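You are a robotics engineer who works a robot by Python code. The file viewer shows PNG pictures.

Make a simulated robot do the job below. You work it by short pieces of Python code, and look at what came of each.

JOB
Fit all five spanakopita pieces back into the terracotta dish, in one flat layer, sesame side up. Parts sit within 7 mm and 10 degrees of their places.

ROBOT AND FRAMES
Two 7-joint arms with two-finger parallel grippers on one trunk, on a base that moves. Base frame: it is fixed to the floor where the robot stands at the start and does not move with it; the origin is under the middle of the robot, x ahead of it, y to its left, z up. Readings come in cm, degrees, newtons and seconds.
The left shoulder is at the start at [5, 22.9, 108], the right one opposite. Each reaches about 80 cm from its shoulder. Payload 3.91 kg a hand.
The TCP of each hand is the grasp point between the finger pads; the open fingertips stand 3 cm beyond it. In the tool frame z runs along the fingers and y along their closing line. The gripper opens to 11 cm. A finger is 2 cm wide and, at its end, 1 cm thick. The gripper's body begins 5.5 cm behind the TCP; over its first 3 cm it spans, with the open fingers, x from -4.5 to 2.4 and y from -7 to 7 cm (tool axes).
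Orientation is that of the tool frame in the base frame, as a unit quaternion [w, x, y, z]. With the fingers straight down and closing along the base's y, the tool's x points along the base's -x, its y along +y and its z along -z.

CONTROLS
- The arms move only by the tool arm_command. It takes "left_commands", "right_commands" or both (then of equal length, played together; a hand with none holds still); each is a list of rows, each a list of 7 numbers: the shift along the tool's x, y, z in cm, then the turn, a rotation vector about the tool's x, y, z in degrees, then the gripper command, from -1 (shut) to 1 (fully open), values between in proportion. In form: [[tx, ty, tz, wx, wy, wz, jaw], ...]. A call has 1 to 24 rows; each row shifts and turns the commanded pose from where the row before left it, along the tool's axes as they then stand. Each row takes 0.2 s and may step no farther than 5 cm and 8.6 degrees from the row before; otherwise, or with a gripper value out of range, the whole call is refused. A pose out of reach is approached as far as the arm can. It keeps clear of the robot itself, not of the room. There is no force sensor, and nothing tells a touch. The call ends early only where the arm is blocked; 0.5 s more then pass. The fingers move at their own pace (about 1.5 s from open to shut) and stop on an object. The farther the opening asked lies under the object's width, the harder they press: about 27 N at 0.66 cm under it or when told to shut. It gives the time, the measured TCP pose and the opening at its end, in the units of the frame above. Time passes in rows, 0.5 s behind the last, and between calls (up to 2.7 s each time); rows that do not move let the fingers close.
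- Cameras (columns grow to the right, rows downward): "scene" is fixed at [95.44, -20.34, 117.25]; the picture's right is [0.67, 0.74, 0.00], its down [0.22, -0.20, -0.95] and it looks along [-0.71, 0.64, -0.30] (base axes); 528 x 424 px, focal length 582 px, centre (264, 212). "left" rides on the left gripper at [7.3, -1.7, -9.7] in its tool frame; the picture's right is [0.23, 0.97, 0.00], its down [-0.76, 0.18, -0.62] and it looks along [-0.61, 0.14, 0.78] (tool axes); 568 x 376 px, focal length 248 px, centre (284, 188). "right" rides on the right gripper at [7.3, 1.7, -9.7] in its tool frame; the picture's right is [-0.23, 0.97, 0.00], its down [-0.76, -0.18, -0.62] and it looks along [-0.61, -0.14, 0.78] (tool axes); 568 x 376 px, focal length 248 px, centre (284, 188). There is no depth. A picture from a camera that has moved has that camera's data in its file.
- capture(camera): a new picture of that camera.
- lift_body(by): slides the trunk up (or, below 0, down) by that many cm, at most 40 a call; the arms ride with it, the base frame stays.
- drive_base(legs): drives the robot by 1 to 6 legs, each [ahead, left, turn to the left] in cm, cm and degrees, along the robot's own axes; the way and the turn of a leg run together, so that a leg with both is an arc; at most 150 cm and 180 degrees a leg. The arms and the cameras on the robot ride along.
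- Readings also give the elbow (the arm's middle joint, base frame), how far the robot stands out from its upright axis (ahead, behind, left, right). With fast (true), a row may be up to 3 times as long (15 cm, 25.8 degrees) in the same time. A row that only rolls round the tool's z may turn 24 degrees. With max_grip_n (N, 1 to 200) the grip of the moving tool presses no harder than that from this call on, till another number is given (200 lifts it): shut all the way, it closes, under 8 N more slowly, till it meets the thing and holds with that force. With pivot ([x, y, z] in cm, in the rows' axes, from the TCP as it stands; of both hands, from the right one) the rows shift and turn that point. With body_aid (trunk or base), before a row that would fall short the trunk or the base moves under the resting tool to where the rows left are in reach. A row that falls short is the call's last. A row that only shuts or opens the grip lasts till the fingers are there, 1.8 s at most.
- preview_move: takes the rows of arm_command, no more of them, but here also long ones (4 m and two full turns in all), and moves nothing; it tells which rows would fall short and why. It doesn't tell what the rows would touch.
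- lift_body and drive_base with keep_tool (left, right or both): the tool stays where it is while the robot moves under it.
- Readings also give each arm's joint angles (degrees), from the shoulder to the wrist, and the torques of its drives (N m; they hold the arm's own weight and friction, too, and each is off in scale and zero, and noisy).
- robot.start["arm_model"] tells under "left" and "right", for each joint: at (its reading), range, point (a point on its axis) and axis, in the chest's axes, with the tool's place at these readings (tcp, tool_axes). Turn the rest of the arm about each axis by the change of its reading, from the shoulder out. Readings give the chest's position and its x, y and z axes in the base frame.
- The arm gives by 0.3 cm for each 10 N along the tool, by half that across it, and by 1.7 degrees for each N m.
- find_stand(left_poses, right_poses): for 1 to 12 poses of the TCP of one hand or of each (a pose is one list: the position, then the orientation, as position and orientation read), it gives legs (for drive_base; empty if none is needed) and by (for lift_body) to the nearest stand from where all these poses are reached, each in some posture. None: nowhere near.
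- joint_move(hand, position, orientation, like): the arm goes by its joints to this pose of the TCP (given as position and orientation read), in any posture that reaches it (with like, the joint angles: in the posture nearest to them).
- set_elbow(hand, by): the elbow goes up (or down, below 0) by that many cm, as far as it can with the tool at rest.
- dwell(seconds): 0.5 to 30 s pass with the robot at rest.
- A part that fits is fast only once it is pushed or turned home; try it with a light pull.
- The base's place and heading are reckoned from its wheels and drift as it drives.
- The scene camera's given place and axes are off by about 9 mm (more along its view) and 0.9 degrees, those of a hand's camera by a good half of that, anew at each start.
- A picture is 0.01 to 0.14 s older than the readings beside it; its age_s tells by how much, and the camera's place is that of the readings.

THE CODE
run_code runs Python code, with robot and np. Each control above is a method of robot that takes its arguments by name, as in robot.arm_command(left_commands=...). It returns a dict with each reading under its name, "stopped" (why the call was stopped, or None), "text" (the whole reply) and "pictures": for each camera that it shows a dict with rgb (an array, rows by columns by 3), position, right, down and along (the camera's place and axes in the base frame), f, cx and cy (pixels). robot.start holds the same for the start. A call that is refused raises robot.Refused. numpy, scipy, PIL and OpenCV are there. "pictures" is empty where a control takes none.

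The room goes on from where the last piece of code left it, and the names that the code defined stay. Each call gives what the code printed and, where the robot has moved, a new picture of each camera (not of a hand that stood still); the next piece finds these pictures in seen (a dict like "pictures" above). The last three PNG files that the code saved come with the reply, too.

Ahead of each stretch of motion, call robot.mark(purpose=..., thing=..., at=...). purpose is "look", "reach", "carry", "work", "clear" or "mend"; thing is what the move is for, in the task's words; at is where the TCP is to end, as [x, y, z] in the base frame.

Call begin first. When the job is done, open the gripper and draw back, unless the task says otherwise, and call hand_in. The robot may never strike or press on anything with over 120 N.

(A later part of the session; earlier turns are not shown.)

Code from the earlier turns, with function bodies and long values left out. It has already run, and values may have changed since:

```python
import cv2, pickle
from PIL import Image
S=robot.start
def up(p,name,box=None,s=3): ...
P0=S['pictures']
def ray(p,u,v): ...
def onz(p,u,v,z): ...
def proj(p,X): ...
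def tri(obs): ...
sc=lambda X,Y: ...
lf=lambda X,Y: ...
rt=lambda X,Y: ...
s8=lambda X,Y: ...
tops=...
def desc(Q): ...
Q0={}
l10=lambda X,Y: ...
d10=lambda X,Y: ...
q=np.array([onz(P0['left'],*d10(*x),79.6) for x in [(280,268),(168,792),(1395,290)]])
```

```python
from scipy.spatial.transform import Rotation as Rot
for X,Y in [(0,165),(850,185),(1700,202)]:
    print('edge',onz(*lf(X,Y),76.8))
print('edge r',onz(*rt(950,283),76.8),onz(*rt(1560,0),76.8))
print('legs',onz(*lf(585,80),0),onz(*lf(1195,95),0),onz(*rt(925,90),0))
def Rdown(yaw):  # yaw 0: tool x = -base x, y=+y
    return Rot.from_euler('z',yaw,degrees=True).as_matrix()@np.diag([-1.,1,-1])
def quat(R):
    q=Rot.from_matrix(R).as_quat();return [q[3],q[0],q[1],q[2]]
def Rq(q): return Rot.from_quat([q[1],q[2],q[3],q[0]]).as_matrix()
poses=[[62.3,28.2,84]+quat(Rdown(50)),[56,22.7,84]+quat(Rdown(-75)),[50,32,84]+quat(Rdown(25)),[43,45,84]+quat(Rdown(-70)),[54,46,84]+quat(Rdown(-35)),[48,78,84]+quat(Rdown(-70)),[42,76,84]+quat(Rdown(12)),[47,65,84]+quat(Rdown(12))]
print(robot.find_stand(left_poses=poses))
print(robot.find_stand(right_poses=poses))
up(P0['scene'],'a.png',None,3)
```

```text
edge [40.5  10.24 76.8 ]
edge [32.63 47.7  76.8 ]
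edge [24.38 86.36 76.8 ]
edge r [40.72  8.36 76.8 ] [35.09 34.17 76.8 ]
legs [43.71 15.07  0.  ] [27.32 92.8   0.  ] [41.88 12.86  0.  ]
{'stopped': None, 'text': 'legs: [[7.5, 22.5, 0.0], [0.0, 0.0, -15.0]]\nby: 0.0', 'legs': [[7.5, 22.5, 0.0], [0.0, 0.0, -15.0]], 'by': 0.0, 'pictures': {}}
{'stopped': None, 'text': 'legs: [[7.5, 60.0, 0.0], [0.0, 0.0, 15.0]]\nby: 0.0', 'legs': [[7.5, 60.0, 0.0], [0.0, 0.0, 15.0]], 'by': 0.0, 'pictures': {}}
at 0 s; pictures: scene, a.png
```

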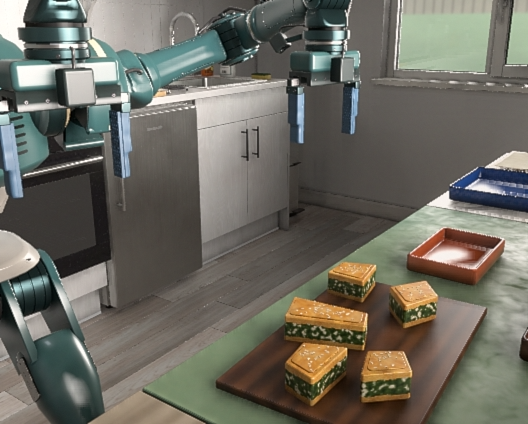

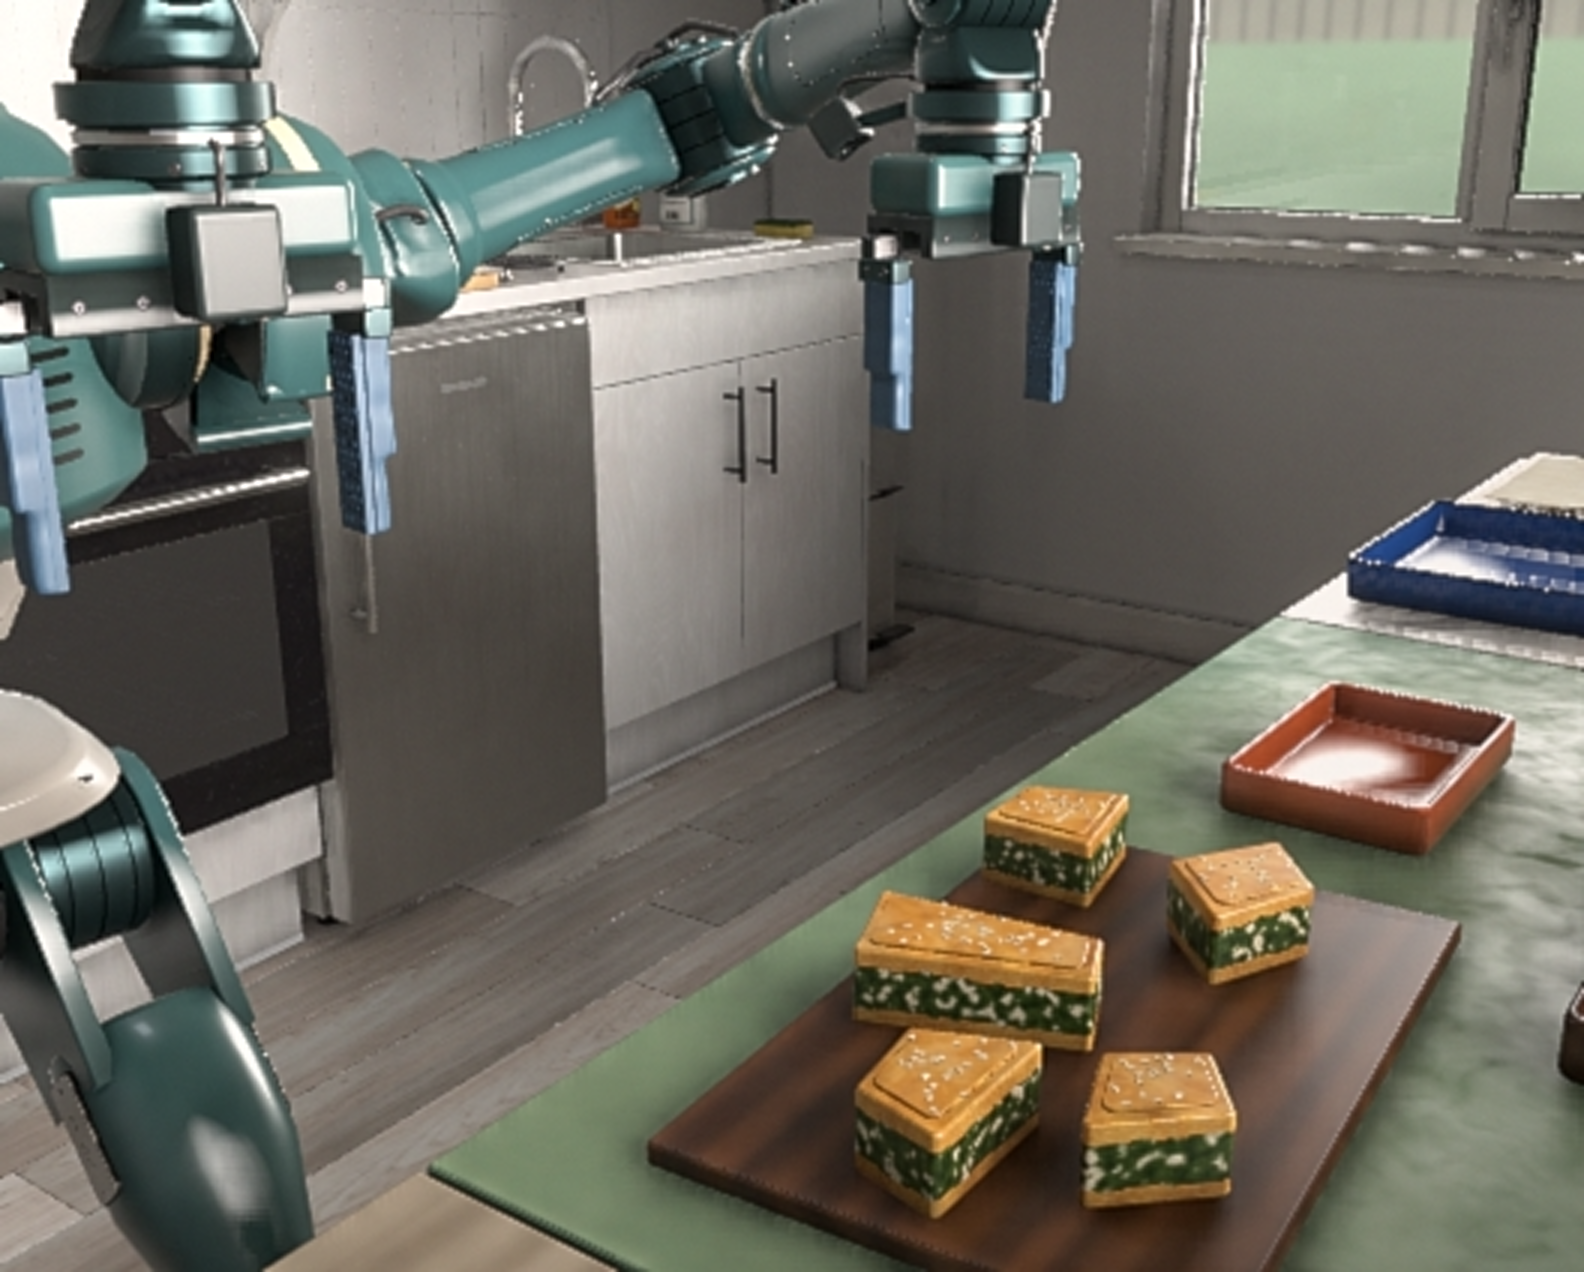

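```python
from scipy.optimize import least_squares
AM=S['arm_model']['left']
at=np.array(AM['at']);PT=np.array(AM['point']);AX=np.array(AM['axis']);RG=np.array(AM['range'])
def fk(q):
    R=np.eye(3);t=np.zeros(3);pts=[]
    for i in range(7):
        pts.append(R@PT[i]+t)
        Ri=Rot.from_rotvec(AX[i]/np.linalg.norm(AX[i])*np.radians(q[i]-at[i])).as_matrix()
        t=R@(PT[i]-Ri@PT[i])+t;R=R@Ri
    return R@np.array(AM['tcp'])+t,R@np.array(AM['tool_axes']).T,np.array(pts)
def ik(p,R,q0):
    def f(q):
        a,b,_=fk(q)
        return np.r_[a-p,20*Rot.from_matrix(b@R.T).as_rotvec(),0.002*(q-q0)[:6]]
    r=least_squares(f,np.clip(q0,RG[:,0]+1,RG[:,1]-1),bounds=(RG[:,0],RG[:,1]))
    return r.x,np.linalg.norm(r.fun[:6])
seq=[('A',43,45,108),('A>',47.5,77.5,-74),('D',56,22.7,-74),('D>',49.5,70.5,-73),('E',62.3,28.2,-51),('E>',42,76.5,4),('C',50,32,26),('C>',47,65,5),('B',54,46,-35),('B>',43.5,71,-1)]
for bx,by,h in [(2,22,-20),(4,22,-15),(2,25,-20)]:
    Rb=Rot.from_euler('z',h,degrees=True).as_matrix();c=np.array([bx,by,107.93]);print(bx,by,h,'right hand',c+Rb@[35,4.5,-3])
    for n,x,y,yaw in seq:
        q0=at.copy();q0[6]=14+(yaw-h)*0.8
        q,e=ik(Rb.T@(np.array([x,y,83.5])-c),Rb.T@Rdown(yaw),q0)
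        print(n,np.round(q),round(e,2),'elbow',c+Rb@fk(q)[2][3])
```

```text
2 22 -20 right hand [ 36.43  14.26 104.93]
A [  9.  88. -20. 131.  81. -83. 170.] 0.0 elbow [ 27.1   70.19 106.63]
A> [ 22. 111. -61.  81. 119. -59. -86.] 0.0 elbow [ 22.12  70.52 117.04]
D [  58.   32.  -52.   90.   62. -107.  -10.] 0.0 elbow [41.84 47.99 94.47]
D> [ 20. 110. -52.  91. 111. -60. -69.] 0.0 elbow [ 23.    70.38 116.72]
E [  60.   35.  -49.   78.   61. -105.   -1.] 0.0 elbow [42.12 49.5  95.89]
E> [ 30. 119. -73.  94. 119. -53.  -7.] 0.0 elbow [ 18.28  70.23 119.89]
C [  44.   50.  -43.  113.   67. -108.   93.] 0.0 elbow [37.17 57.8  93.89]
C> [ 22. 113. -53. 105. 106. -57.  21.] 0.0 elbow [ 21.9   70.17 118.24]
B [ 31.  68. -29. 106.  73. -99.  10.] 0.0 elbow [31.75 65.78 98.24]
B> [ 27. 119. -66. 102. 113. -53.   1.] 0.0 elbow [ 19.12  70.03 120.08]
4 22 -15 right hand [ 38.97  17.29 104.93]
A [ 19.  75. -25. 131.  76. -95. 169.] 0.0 elbow [ 26.94  70.32 100.12]
A> [ 19. 108. -51.  84. 113. -62. -82.] 0.0 elbow [ 21.15  72.15 115.97]
D [  59.   26.  -55.   89.   61. -108.   -9.] 0.0 elbow [42.19 48.14 94.35]
D> [ 16. 105. -42.  93. 105. -65. -65.] 0.0 elbow [ 22.17  72.17 114.93]
E [  61.   30.  -52.   78.   60. -105.   -0.] 0.0 elbow [42.48 49.79 95.75]
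E> [ 26. 117. -65.  96. 115. -54.  -3.] 0.0 elbow [ 17.59  71.57 119.36]
C [  48.   44.  -47.  112.   66. -110.   94.] 0.0 elbow [37.63 57.77 93.14]
C> [ 18. 108. -44. 107. 101. -62.  24.] 0.0 elbow [ 21.29  71.98 116.45]
B [  37.   62.  -34.  106.   70. -103.   11.] 0.0 elbow [32.21 65.83 96.45]
B> [ 24. 116. -58. 104. 109. -55.   5.] 0.0 elbow [ 18.48  71.55 119.17]
2 25 -20 right hand [ 36.43  17.26 104.93]
A [  12.   71.  -15.  131.   74. -100.  172.] 0.0 elbow [28.27 70.83 97.95]
A> [ 23. 112. -59.  88. 116. -58. -79.] 0.0 elbow [ 21.83  73.41 117.62]
D [  60.   28.  -54.   86.   61. -107.   -8.] 0.0 elbow [42.43 48.4  94.74]
D> [ 19. 109. -49.  96. 107. -61. -63.] 0.0 elbow [ 23.15  73.33 116.72]
E [  62.   31.  -51.   75.   60. -104.    1.] 0.0 elbow [42.76 50.15 96.1 ]
E> [ 29. 120. -71. 100. 115. -52.   0.] 0.0 elbow [ 18.09  73.03 120.41]
C [  48.   45.  -46.  110.   66. -109.   96.] 0.0 elbow [38.49 58.27 93.44]
C> [ 20. 112. -49. 109. 103. -58.  28.] 0.0 elbow [ 22.44  73.18 117.82]
B [  36.   64.  -32.  106.   71. -102.   14.] 0.0 elbow [33.24 67.05 96.96]
B> [ 26. 119. -64. 107. 109. -53.   8.] 0.0 elbow [ 19.3   72.93 120.25]
at 0 s; pictures: none, as the robot has not moved
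```

```python
robot.mark(purpose="reach",thing="spanakopita pieces",at=[49.8,55.7,104.5])
r=robot.drive_base(legs=[[-0.9,22.2,-20]])
print(r['text'])
```

```text
clock: 2.4
left_position: [49.72, 55.57, 104.56]
left_orientation: [0.001, 0.177, 0.984, 0.0]
left_grip_width: 11.01
left_joint angles: [23.2, 104.9, -5.5, 105.6, 108.6, -103.4, 14.0]
left_joint torques: [4.82, 10.08, 5.84, -1.29, -0.06, 0.05, 0.05]
left_elbow: [24.47, 70.36, 115.66]
right_position: [37.14, 14.23, 104.92]
right_orientation: [0.0, 0.178, 0.984, 0.001]
right_grip_width: 11.01
right_joint angles: [125.1, 7.7, -97.3, 96.2, -55.6, 84.9, -95.3]
right_joint torques: [11.23, 1.75, 6.15, -3.31, -0.04, -0.09, -0.15]
right_elbow: [22.53, -12.05, 125.57]
trunk travel left (down, up): [-30.0, 20.3]
robot x, y, heading: [2.66, 22.13, -20.6]
stands out: [39.4, 29.5, 59.2, 30.1]
chest position: [2.7, 22.14, 107.98]
chest axes: [[0.9371, -0.3492, 0.0002], [0.3492, 0.9371, -0.0005], [0.0, 0.0005, 1.0]]
at 2 s; pictures: scene, right, left
```

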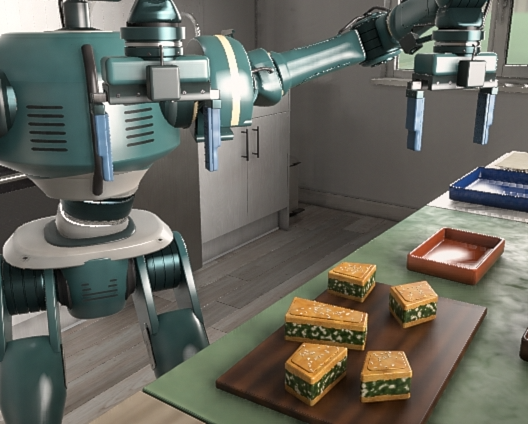

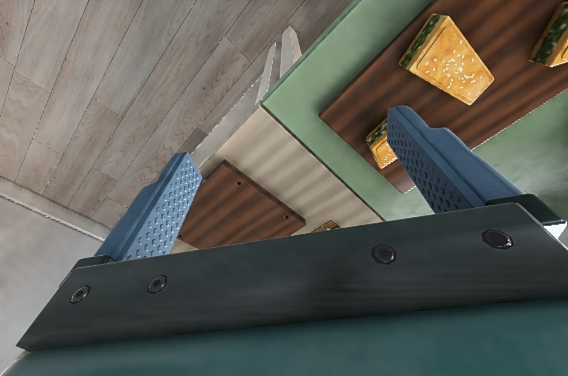

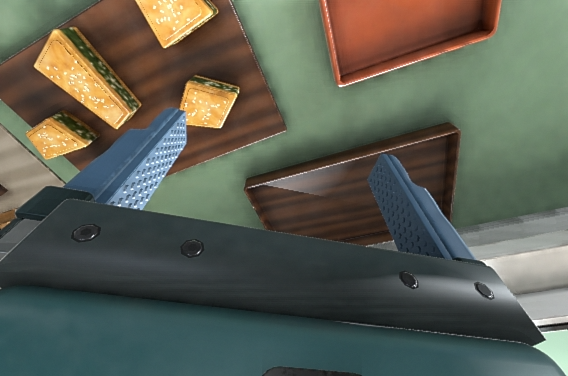

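```python
V={0:dict(pics=P0,r=S)}
V[1]=dict(pics=dict(seen),r=r)
P1=V[1]['pics']
print({a:b for a,b in P1['left'].items() if a!='rgb'})
up(P1['left'],'a.png',(0,0,160,180),9)
up(P1['left'],'b.png',(120,0,300,180),9)
up(P1['left'],'c.png',(305,0,515,100),8)
```

```text
{'position': array([ 42.26,  56.65, 114.27]), 'right': array([ 0.13,  0.99, -0.  ]), 'down': array([ 0.78, -0.1 ,  0.62]), 'along': array([ 0.62, -0.08, -0.78]), 'f': 247.8, 'cx': 284.0, 'cy': 188.0, 'age_s': 0.038}
at 2 s; pictures: a.png, b.png, c.png
```

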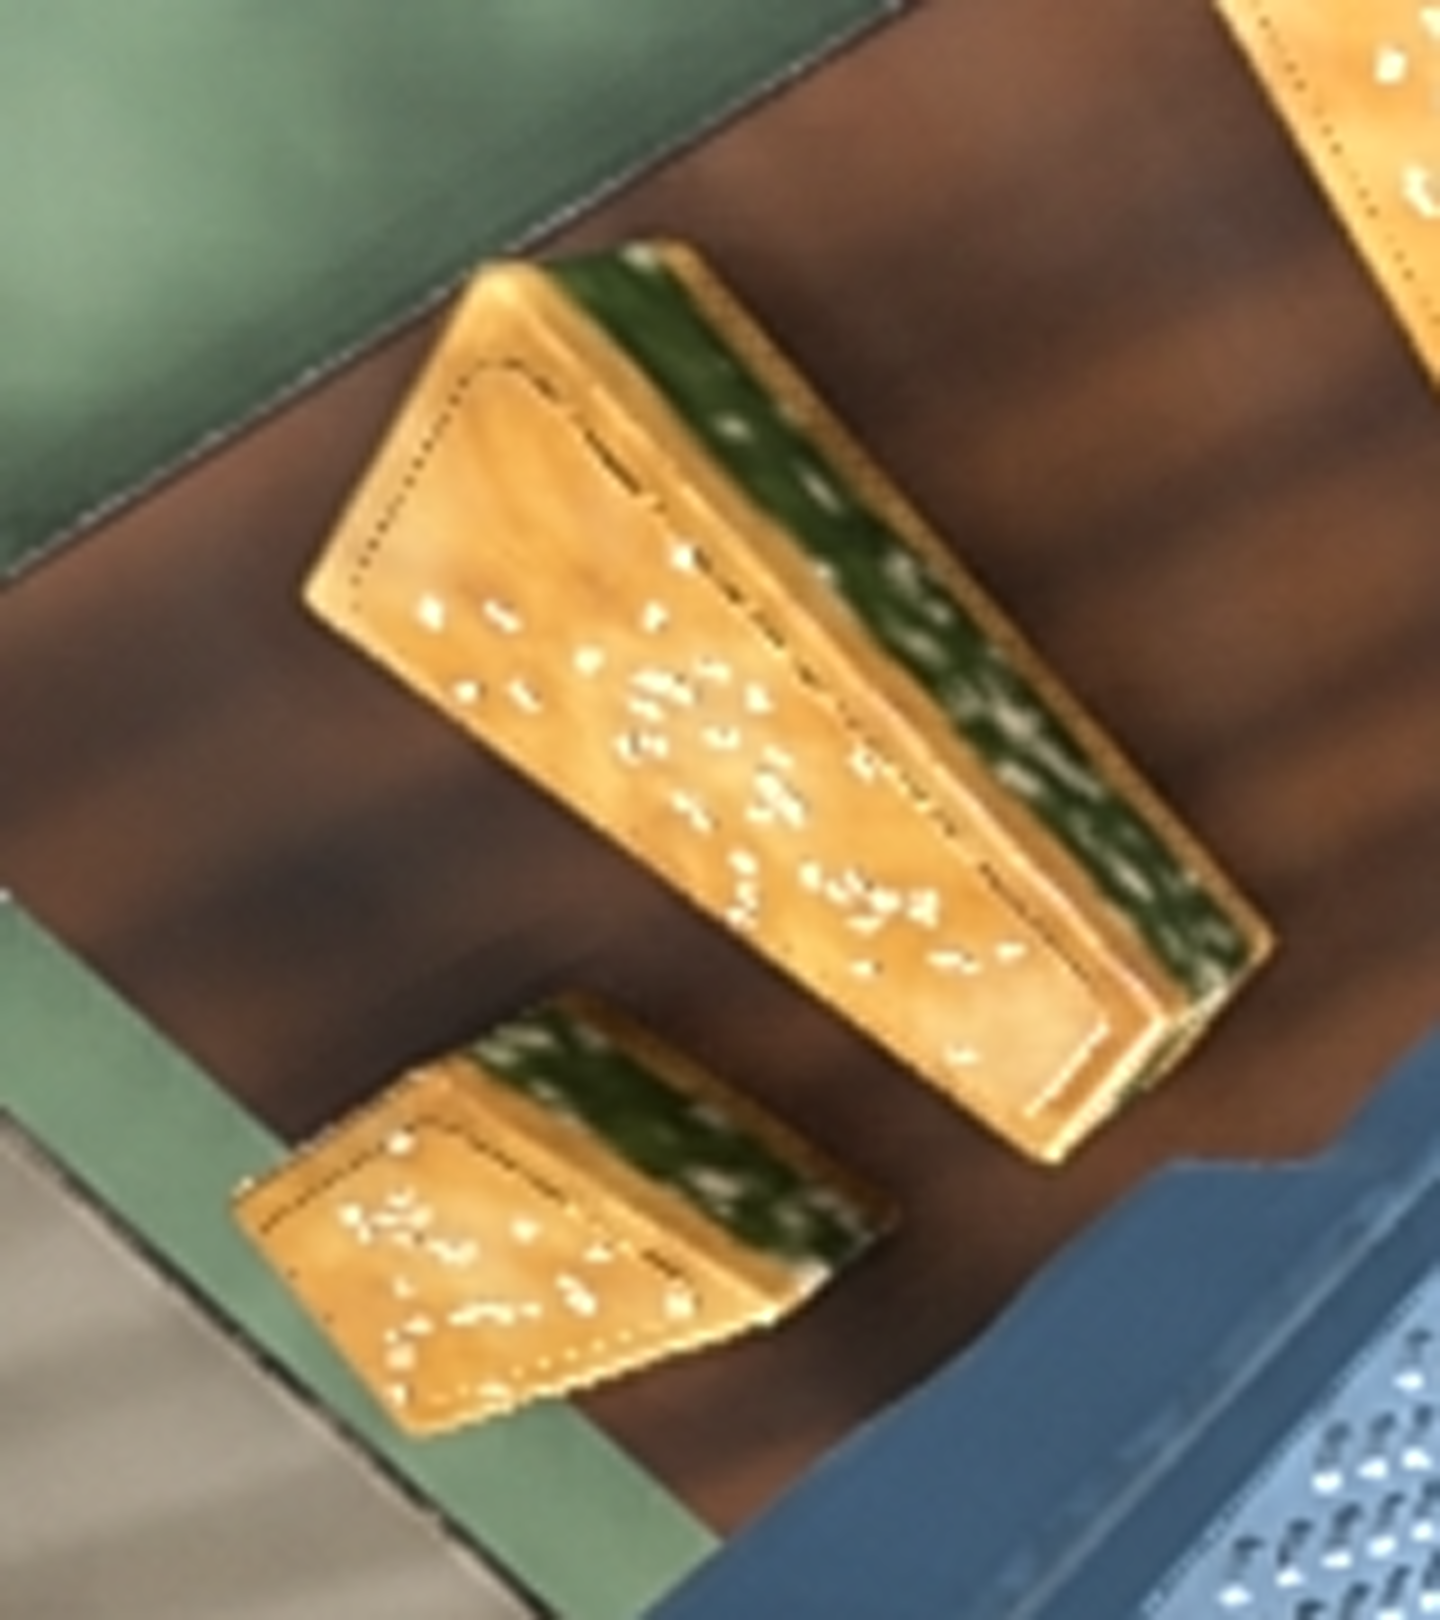

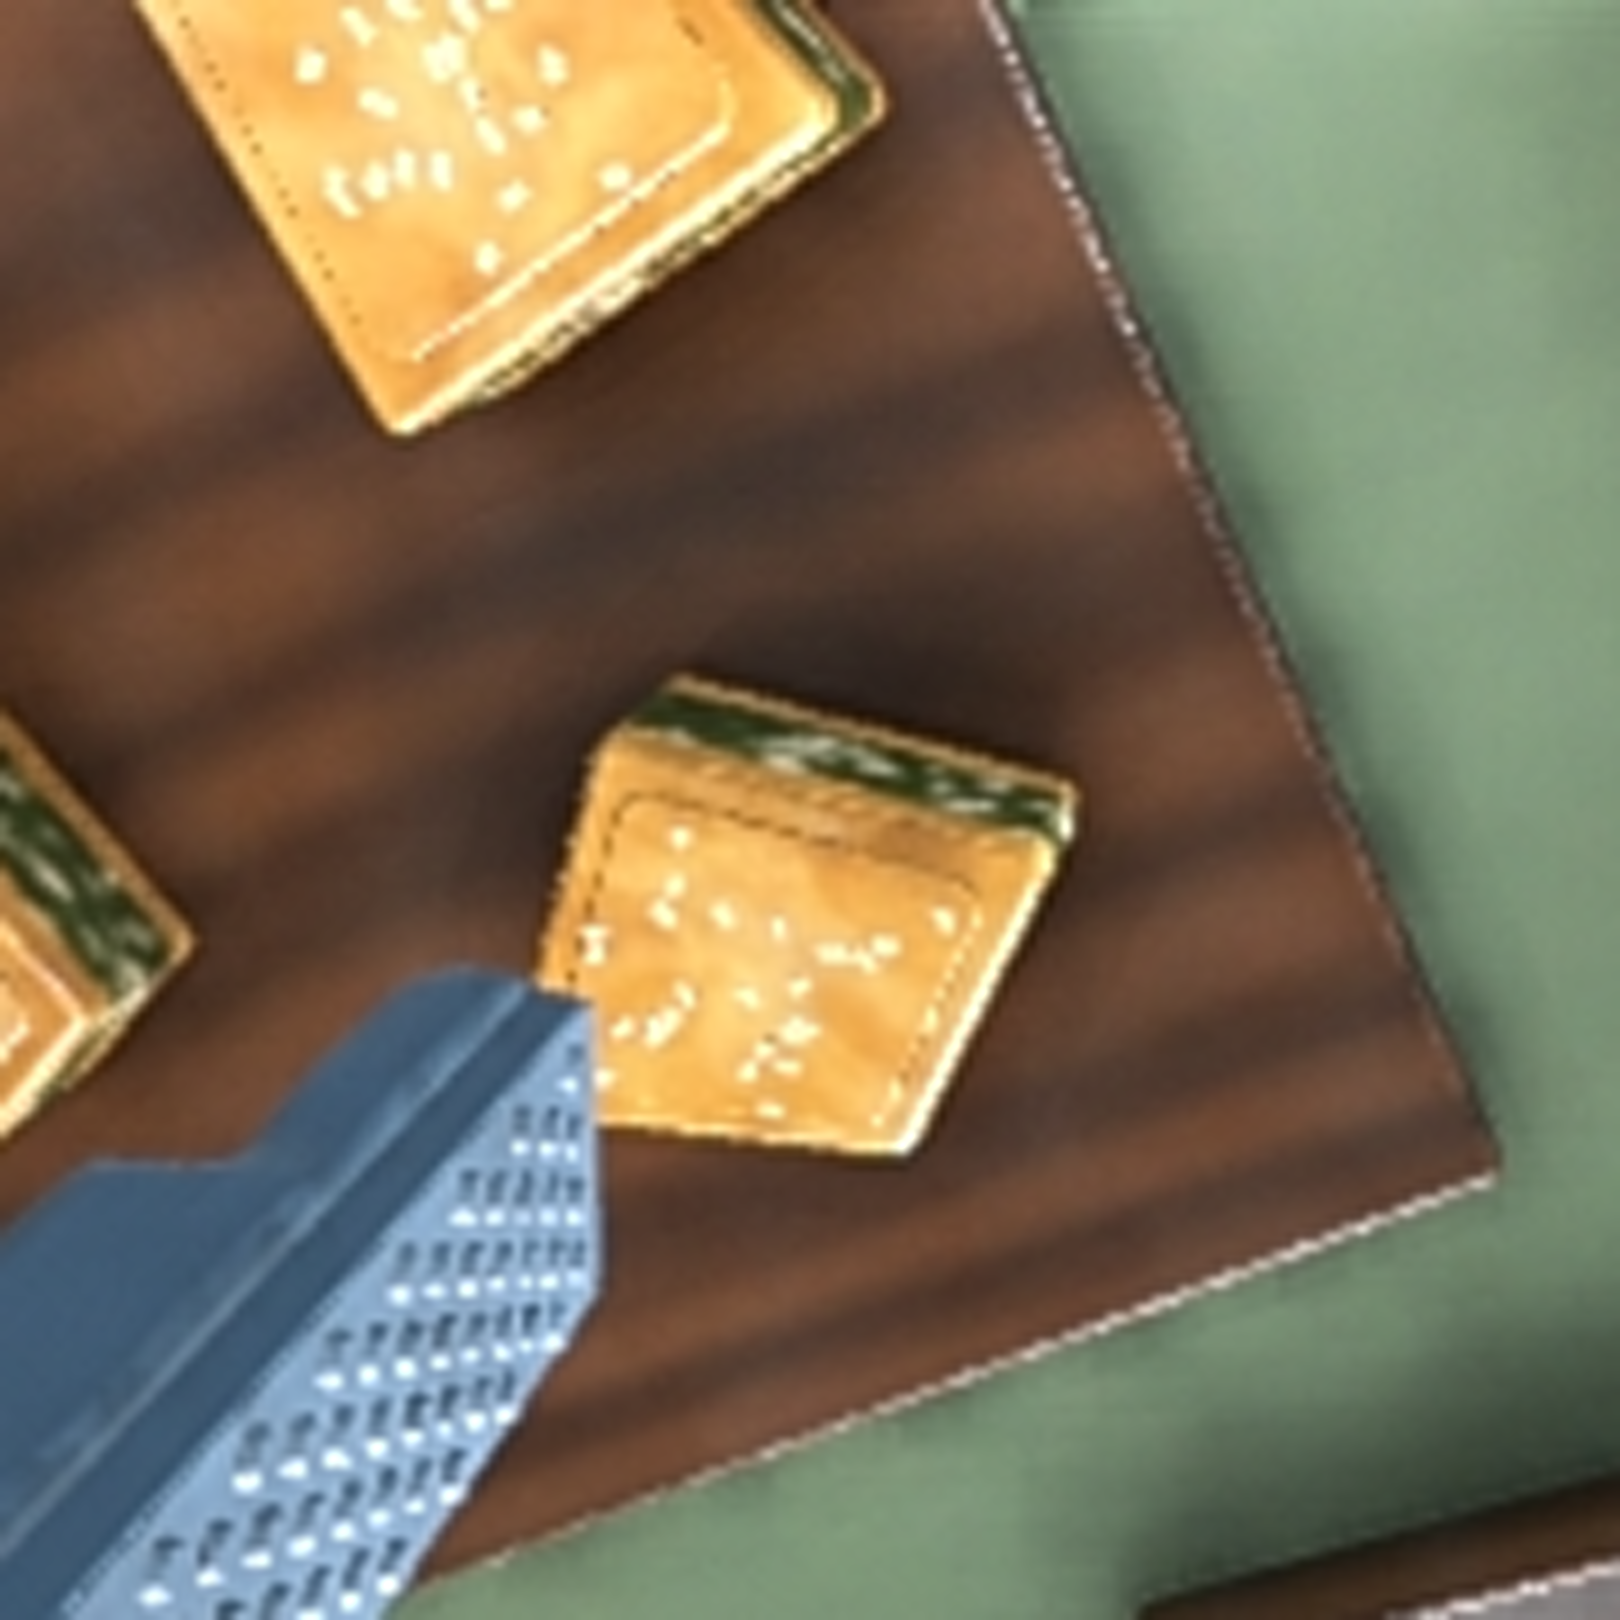

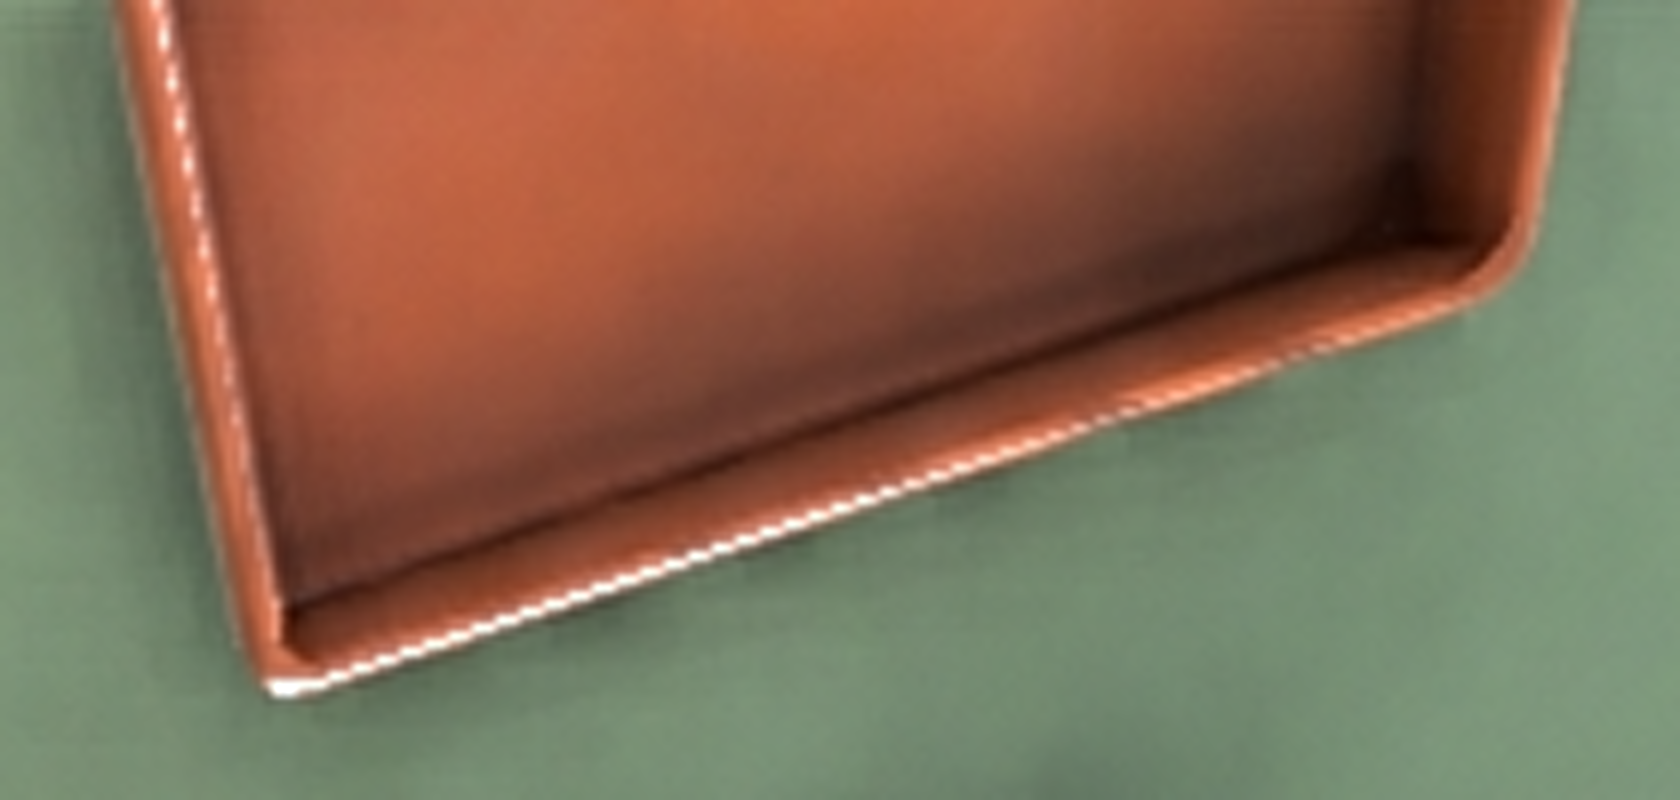

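```python
up(P1['right'],'a.png',(305,0,568,200),6)
up(P1['scene'],'b.png',(395,60,510,165),10)
up(P1['scene'],'c.png',(85,85,235,195),9)
def toolpose(r,h='left'): return np.array(r[h+'_position'],float),Rq(r[h+'_orientation'])
for i in (0,1):
    p,R=toolpose(V[i]['r']);c=V[i]['pics']['left']
    print(R.T@(c['position']-p),np.round(R.T@np.c_[c['right'],c['down'],c['along']],4).T.tolist())
p,R=toolpose(V[1]['r'])
for x in (1,-1):
  for y in (-5.5,5.5): print(x,y,proj(P1['left'],p+R@[x,y,3]),proj(P1['scene'],p+R@[x,y,3]))
```

```text
[ 7.31 -1.76 -9.76] [[0.2287, 0.9735, -0.0019], [-0.761, 0.1777, -0.6239], [-0.607, 0.1442, 0.7815]]
[ 7.35 -1.58 -9.73] [[0.2272, 0.9739, 0.0003], [-0.7629, 0.1782, -0.6213], [-0.6052, 0.1409, 0.7835]]
1 -5.5 [185.85 117.74] [402.52 141.34]
1 5.5 [375.34 157.89] [463.71 136.33]
-1 -5.5 [186.28 149.74] [410.71 143.74]
-1 5.5 [361.42 183.77] [472.78 138.51]
at 2 s; pictures: a.png, b.png, c.png
```

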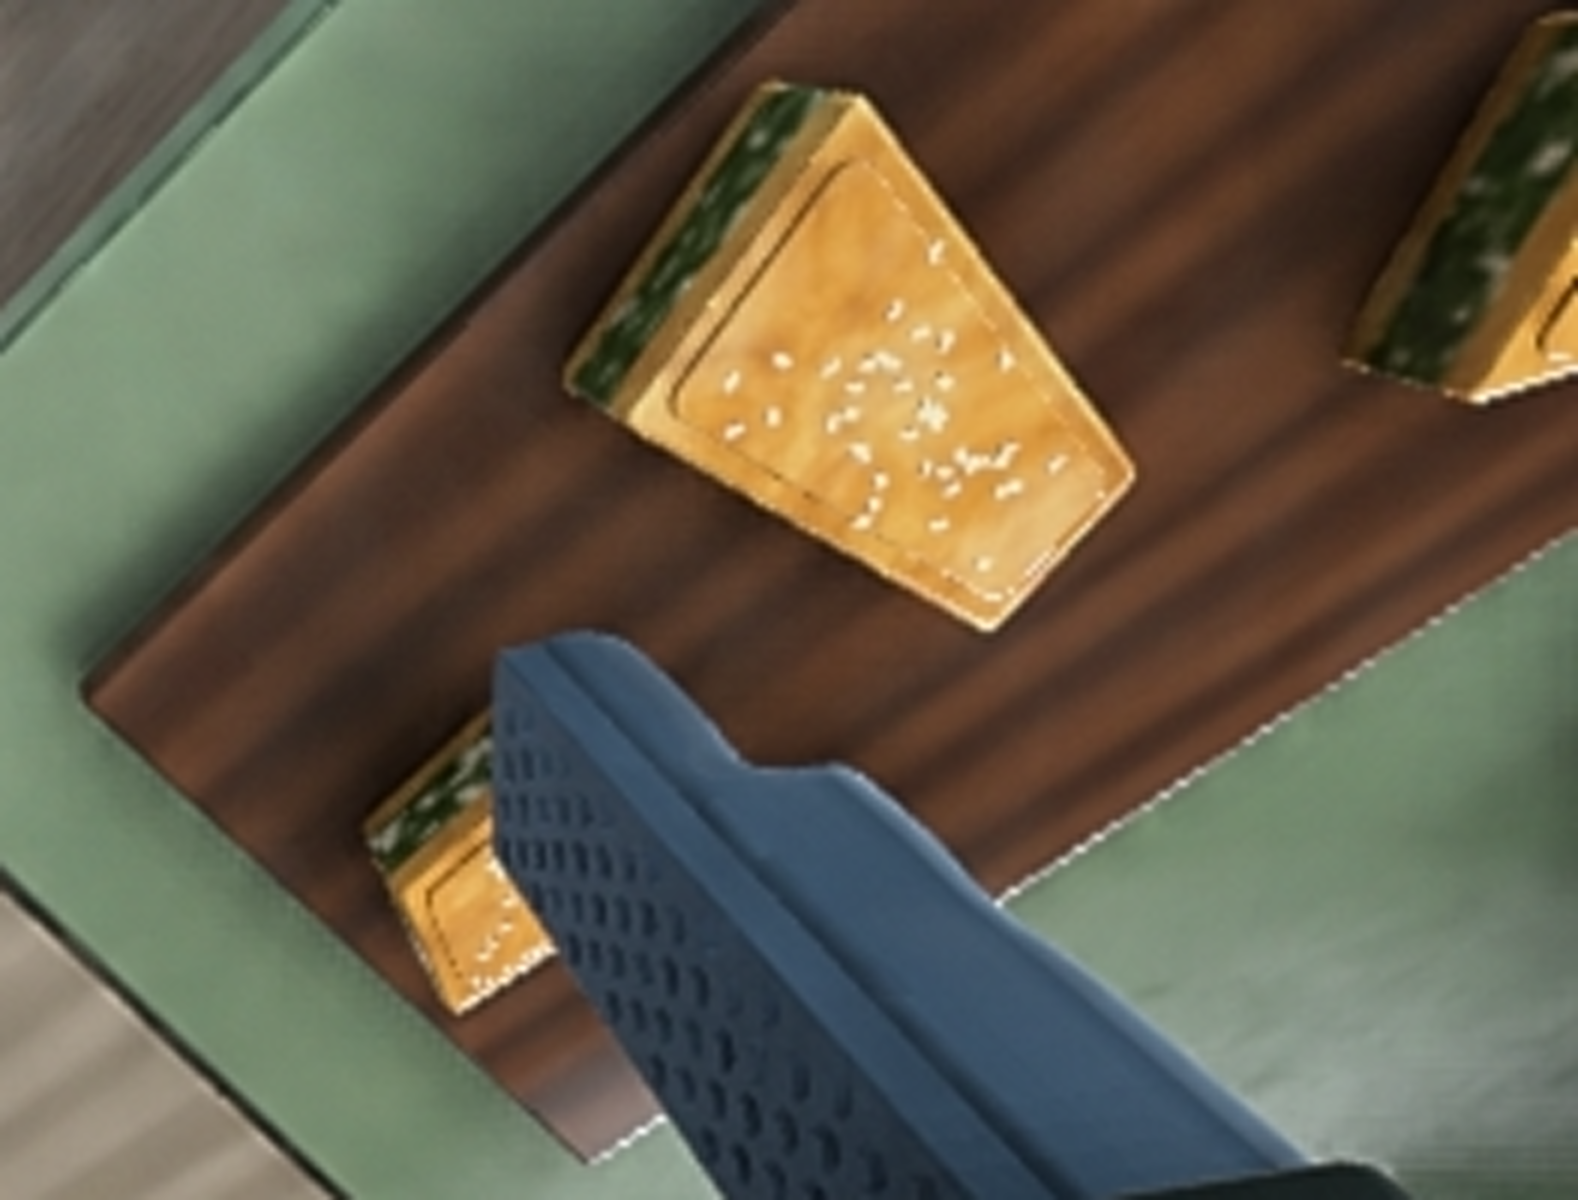

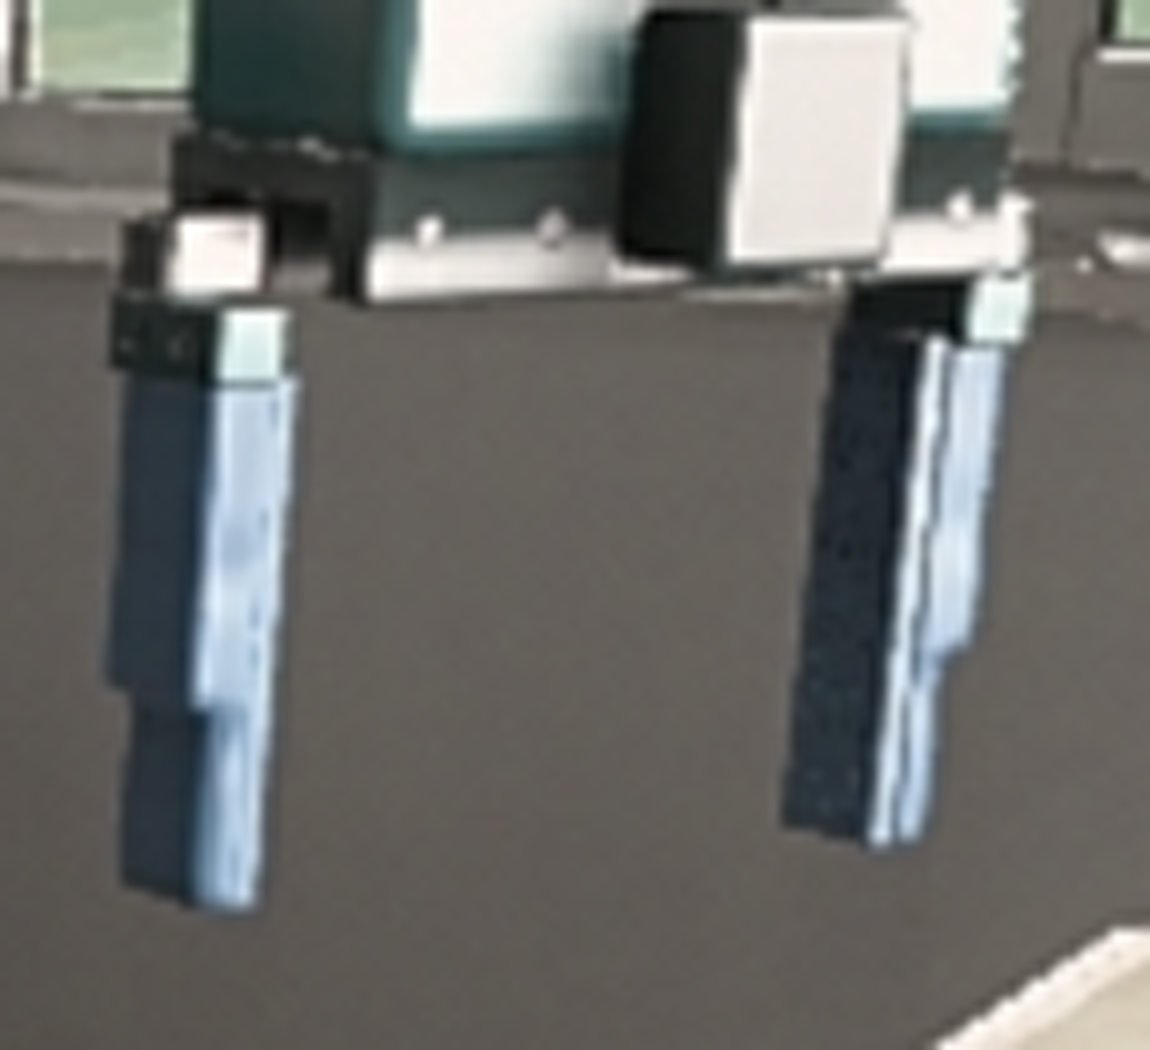

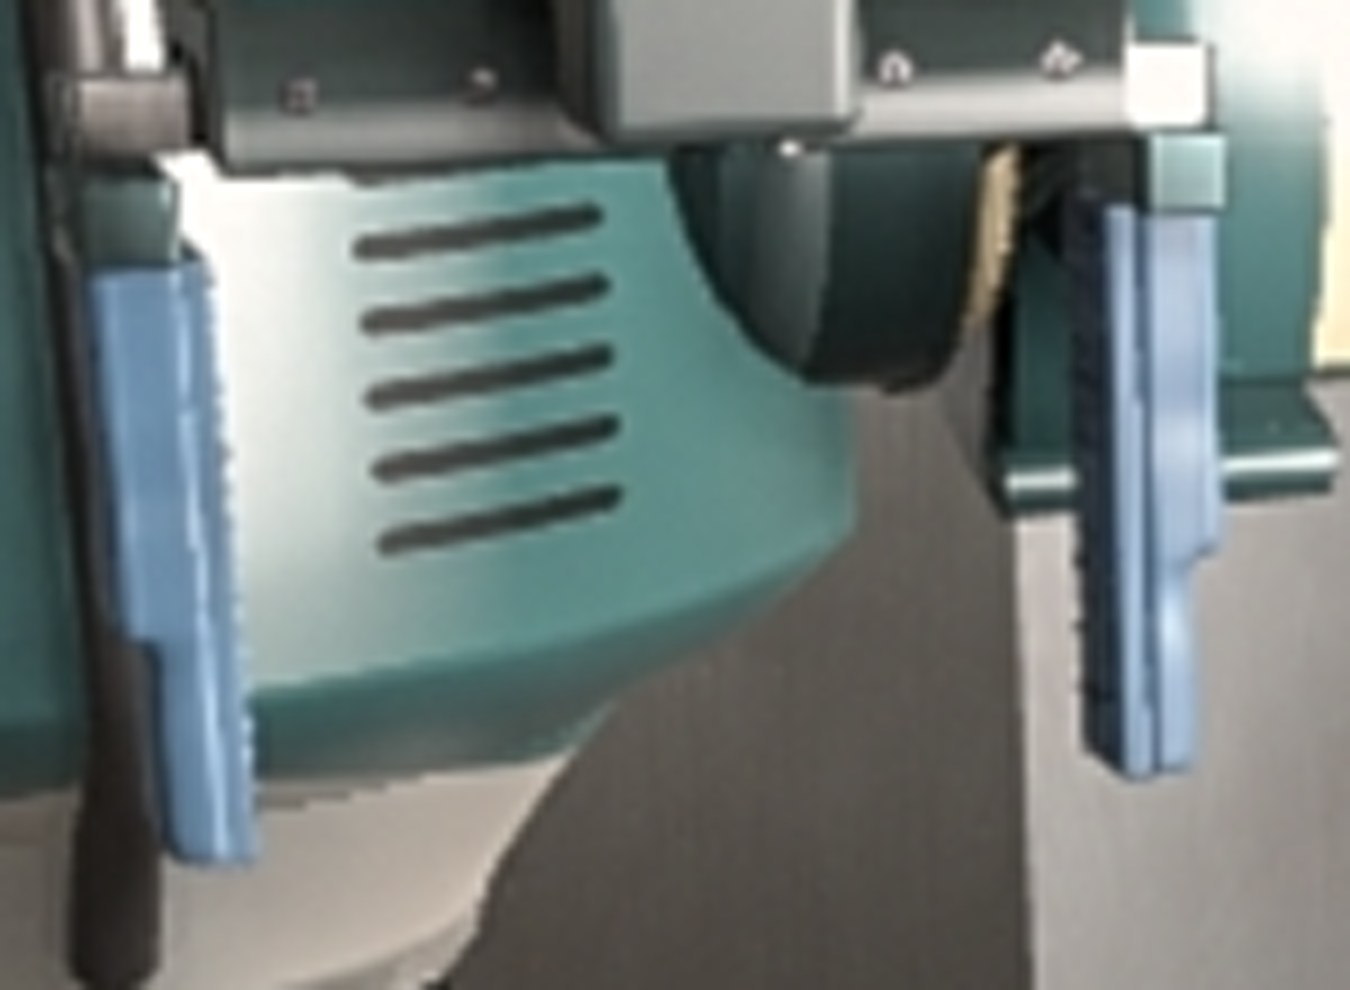

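```python
OBS=[]
def add(v,cam,x0,y0,s,d,w=1.0):
    for n,(X,Y) in d.items(): OBS.append((v,cam,n,x0+X/s,y0+Y/s,w))
add(1,'scene',275,250,8,{k+str(i)+'t':t[i] for k,t in tops.items() for i in range(4)})
add(1,'scene',275,250,8,{'A0b':(425,342),'A1b':(700,420),'A2b':(803,283),'B0b':(912,470),'B1b':(1032,628),'B2b':(1288,550),'C0b':(78,720),'C1b':(710,803),'D0b':(82,1115),'D1b':(290,1252),'D2b':(570,990),'E0b':(690,1222),'E1b':(1082,1183)})
add(1,'scene',200,140,4,{'K0':(65,965),'K2':(1146,670)})
add(1,'scene',395,215,12,{'R0':(190,478),'R1':(975,640),'R2':(1285,292),'R3':(600,158),'F3':(590,300)},0.7)
add(0,'left',190,90,10,{'A0t':(338,288),'A1t':(403,672),'A2t':(864,606),'A3t':(708,277),'B0t':(470,868),'B1t':(235,1078),'B2t':(557,1200),'B3t':(792,1038),'A0b':(388,184),'A3b':(720,184),'A2b':(872,487),'B0b':(492,765),'B3b':(795,925),'K3':(958,100),'K2':(1003,1257)})
add(0,'left',30,95,9,{'K0':(103,147),'C0t':(760,350),'C2t':(1338,788),'C1t':(1178,840),'D0t':(375,668)})
add(0,'left',325,125,10,{'R0':(280,268),'R1':(165,795),'R3':(1395,290)},0.7)
add(0,'right',430,55,10,{'C0t':(355,575),'C1t':(622,1030),'C2t':(897,875),'C3t':(862,228),'C0b':(222,480),'C3b':(670,155),'B1b':(1088,812),'B1t':(1278,925)})
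add(0,'right',0,0,3,{'K0':(1093,370),'K1':(1197,652)})
add(1,'left',0,0,9,{'C0t':(300,600),'C1t':(1048,1168),'C2t':(1168,1020),'C3t':(487,262),'C3b':(678,238),'C2b':(1278,940),'D0t':(230,1205),'D1t':(412,1442),'D2t':(778,1318),'D3t':(428,1072),'D2b':(903,1212)})
add(1,'left',120,0,9,{'A1t':(397,440),'A2b':(890,102),'B0t':(592,762),'B2t':(912,1160),'B3t':(1062,852),'B0b':(678,674),'B3b':(1080,785),'K2':(1497,1183)})
add(1,'left',305,0,8,{'R1':(288,680),'F1':(285,618),'F2':(1418,232),'R2':(1515,262)},0.7)
add(1,'right',305,0,6,{'C0t':(635,430),'C1t':(990,635),'C2t':(1137,473),'C3t':(862,96),'C0b':(562,382),'C3b':(770,80),'B1b':(1340,360),'B1t':(1480,405),'D0b':(362,832),'D1t':(457,1017),'K0':(83,700),'K1':(590,1165)})
# fingertips (inner face corners)
add(1,'left',120,0,9,{'fL+-':(590,1003),'fL--':(603,1283)})
add(0,'left',325,125,10,{'fL++':(565,288),'fL-+':(426,545)})
add(1,'scene',395,60,10,{'fL++':(782,826),'fL-+':(872,850),'fL--':(255,912)})
add(1,'scene',85,85,9,{'fR++':(1088,748),'fR-+':(1125,780),'fR--':(255,865)})
add(1,'right',305,0,6,{'fR++':(500,650),'fR-+':(493,845)})
add(0,'right',0,0,3,{'fR+-':(567,457),'fR--':(607,533)})
from collections import OrderedDict
def mountnom(h):
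    ps=[];Rs=[]
    for v in V.values():
        if h in v['pics']:
            p,R=toolpose(v['r'],h);c=v['pics'][h];ps.append(R.T@(c['position']-p));Rs.append(R.T@np.c_[c['right'],c['down'],c['along']])
    return np.mean(ps,0),Rot.from_matrix(np.array(Rs)).mean().as_matrix()
MN={h:mountnom(h) for h in('left','right')}
def handpose(v,h):
    p,R=toolpose(V[v]['r'],h);c=V[v]['pics'].get(h)
    if c is None: return p,R
    R2=np.c_[c['right'],c['down'],c['along']]@MN[h][1].T
    Rm=Rot.from_matrix(np.array([R,R2])).mean().as_matrix()
    return 0.5*(p+c['position']-Rm@MN[h][0]),Rm
PAR=OrderedDict(left=np.zeros(6),right=np.zeros(6),scene=np.zeros(6),odo=np.zeros(3),z=np.array([77.9,81.6]),
  board=np.array([53.5,35.,12.,22.,38.]),dish=np.array([46,71.5,12.,11.3,18.,79.6,77.4]),fing=np.array([1.,0.,3.]))
for k in 'ABCDE': PAR[k]=Q0[k][:,:2].ravel().copy()
PRI={'left':(np.zeros(6),[.35,.35,.35,.35,.35,.35]),'right':(np.zeros(6),[.35,.35,.35,.35,.35,.35]),'scene':(np.zeros(6),[.8,.8,.8,.6,.6,.6]),'odo':(np.zeros(3),[.4,.4,.4]),'fing':(np.array([1.,0,3]),[.05,.05,.07])}
rv=lambda a:Rot.from_rotvec(np.radians(a)).as_matrix()
HP={}
def getHP(P,v,h):
    if (v,h) not in HP: HP[v,h]=handpose(v,h)
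    p,R=HP[v,h]
    if v==0:
        Z=rv([0,0,P['odo'][2]]);p=Z@p+[P['odo'][0],P['odo'][1],0];R=Z@R
    k='n%s%s'%(v,h)
    if k in P: p=p+P[k][:3];R=rv(P[k][3:])@R
    return p,R
def cam(P,v,c):
    if c=='scene':
        b=P0['scene'];R=np.c_[b['right'],b['down'],b['along']];R=Rot.from_matrix(R).as_matrix()@rv(P['scene'][3:]);o=b['position']+P['scene'][:3]
    else:
        b=P0[c];p,Rt=getHP(P,v,c);o=p+Rt@(MN[c][0]+P[c][:3]);R=Rt@MN[c][1]@rv(P[c][3:])
    return dict(position=o,right=R[:,0],down=R[:,1],along=R[:,2],f=b['f'],cx=b['cx'],cy=b['cy'])
def rect(a,grow=0):
    c,s=np.cos(np.radians(a[2])),np.sin(np.radians(a[2]))
    return a[:2]+(np.array([[-1,-1],[1,-1],[1,1],[-1,1]])*(a[3:5]/2+grow))@np.array([[c,s],[-s,c]])
def pt(P,n,v):
    if n[0]=='f':
        h={'L':'left','R':'right'}[n[1]];p,R=getHP(P,v,h);w=V[v]['r'][h+'_grip_width']/2+P['fing'][1]
        return p+R@[P['fing'][0]*(1 if n[2]=='+' else -1),w*(1 if n[3]=='+' else -1),P['fing'][2]]
    i=int(n[1])
    if n[0]=='K': return np.r_[rect(P['board'])[i],P['z'][0]]
    if n[0]=='R': return np.r_[rect(P['dish'])[i],P['dish'][5]]
    if n[0]=='F': return np.r_[rect(P['dish'])[i],P['dish'][6]]
    return np.r_[P[n[0]][2*i:2*i+2],P['z'][1 if n[2]=='t' else 0]]
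def solve(P,resf,keys=None,**kw):
    keys=keys or list(P);ix=np.cumsum([0]+[len(P[k]) for k in keys])
    def un(x):
        Q=OrderedDict(P)
        for k,a,b in zip(keys,ix,ix[1:]): Q[k]=x[a:b]
        return Q
    def f(x):
        Q=un(x);return np.concatenate([resf(Q)]+[(Q[k]-PRI[k][0])/PRI[k][1] for k in keys if k in PRI])
    s=least_squares(f,np.concatenate([P[k] for k in keys]),**kw)
    sd=np.sqrt(np.diag(np.linalg.pinv(s.jac.T@s.jac)))
    return un(s.x),{k:sd[a:b] for k,a,b in zip(keys,ix,ix[1:])}
def respts(P,obs=None):
    C={};out=[]
    for v,c,n,u,w_,w in (obs or OBS):
        if (v,c) not in C: C[v,c]=cam(P,v,c)
        out.append((proj(C[v,c],pt(P,n,v))-[u,w_])*w/0.6)
    return np.concatenate(out)
for v,h in[(0,'left'),(0,'right'),(1,'left'),(1,'right')]:
    k='n%s%s'%(v,h);PAR[k]=np.zeros(6);PRI[k]=(np.zeros(6),[.04,.04,.04,.08,.08,.08])
PAR,SD=solve(PAR,respts)
for k in PAR: print(k,PAR[k],SD[k])
e=respts(PAR).reshape(-1,2)*.6;print(np.sqrt((e**2).mean()))
for o,x in zip(OBS,e):
    if np.abs(x).max()>1: print(o[:3],x)
for k in 'ABCDE': print(k,*desc(PAR[k].reshape(4,2)))
```

```text
left [-0.38  0.08  0.01  0.2  -0.43 -0.22] [0.05 0.04 0.09 0.14 0.13 0.11]
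right [-0.43 -0.19  0.29 -0.39 -0.18 -0.05] [0.05 0.04 0.09 0.17 0.13 0.1 ]
scene [-1.8  -1.44  1.03 -0.06  0.55  0.26] [0.26 0.13 0.19 0.13 0.15 0.09]
odo [-0.28  0.07 -0.41] [0.1  0.12 0.12]
z [79.21 82.7 ] [0.1  0.09]
board [52.85 34.25 15.07 22.71 35.76] [0.08 0.06 0.16 0.09 0.09]
dish [45.7  69.94 11.96 10.84 17.38 80.84 78.45] [0.09 0.12 0.26 0.1  0.11 0.13 0.18]
fing [0.95 0.09 3.  ] [0.01 0.02 0.07]
A [40.22 40.87 45.93 42.21 43.42 48.6  39.07 45.57] [0.08 0.08 0.07 0.07 0.07 0.07 0.08 0.08]
B [49.77 43.4  54.61 40.16 56.11 45.81 51.95 49.12] [0.07 0.06 0.08 0.08 0.08 0.08 0.07 0.07]
C [45.83 26.13 54.44 31.54 52.54 34.54 42.68 31.14] [0.07 0.06 0.08 0.07 0.07 0.07 0.07 0.06]
D [53.59 18.42 57.72 18.34 56.28 25.89 51.92 23.1 ] [0.09 0.08 0.1  0.08 0.09 0.09 0.1  0.1 ]
E [60.9  22.75 64.11 27.4  61.11 30.17 58.32 27.16] [0.11 0.11 0.1  0.12 0.12 0.15 0.12 0.14]
n0left [-0.02  0.    0.04 -0.02  0.01 -0.08] [0.04 0.04 0.04 0.07 0.07 0.07]
n0right [ 0.02 -0.   -0.   -0.06 -0.02 -0.  ] [0.04 0.04 0.04 0.07 0.07 0.07]
n1left [ 0.02 -0.01 -0.06 -0.    0.01  0.07] [0.04 0.04 0.03 0.07 0.07 0.07]
n1right [-0.01  0.01  0.02  0.02 -0.    0.06] [0.04 0.04 0.04 0.07 0.07 0.07]
0.5066618581316139
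(1, 'scene', 'C1t') [0.14 1.3 ]
(1, 'scene', 'K0') [-0.52 -2.54]
(0, 'left', 'B0t') [-0.95  1.65]
(0, 'left', 'B3t') [0.01 1.17]
(0, 'left', 'K0') [-1.17 -0.64]
(0, 'right', 'K0') [1.07 1.87]
(1, 'left', 'B0t') [ 0.75 -1.69]
(1, 'left', 'B3t') [-1.28  0.49]
(1, 'left', 'R1') [ 1.07 -0.72]
(1, 'left', 'F1') [-0.84  1.12]
(1, 'right', 'C0t') [-1.5  -0.72]
A L [5.86 6.86 5.3  4.85] ang [ 90.5  81.9  76.6 111.1] area 31.9 dir [  13.2  111.4 -145.2  -76.3]
B L [5.83 5.85 5.31 6.12] ang [102.9  71.  113.7  72.4] area 31.6 dir [ -33.8   75.2  141.5 -110.9]
C L [10.18  3.55 10.43  5.92] ang [ 90.   89.7 103.4  76.9] area 48.1 dir [  32.1  122.4 -161.   -57.8]
D L [4.14 7.69 5.17 4.97] ang [110.7  78.1  68.2 103. ] area 28.1 dir [  -1.1  100.8 -147.5  -70.4]
E L [5.66 4.08 4.1  5.11] ang [ 65.   98.   90.3 106.8] area 21.5 dir [  55.4  137.4 -132.9  -59.7]
at 2 s; pictures: none, as the robot has not moved
```

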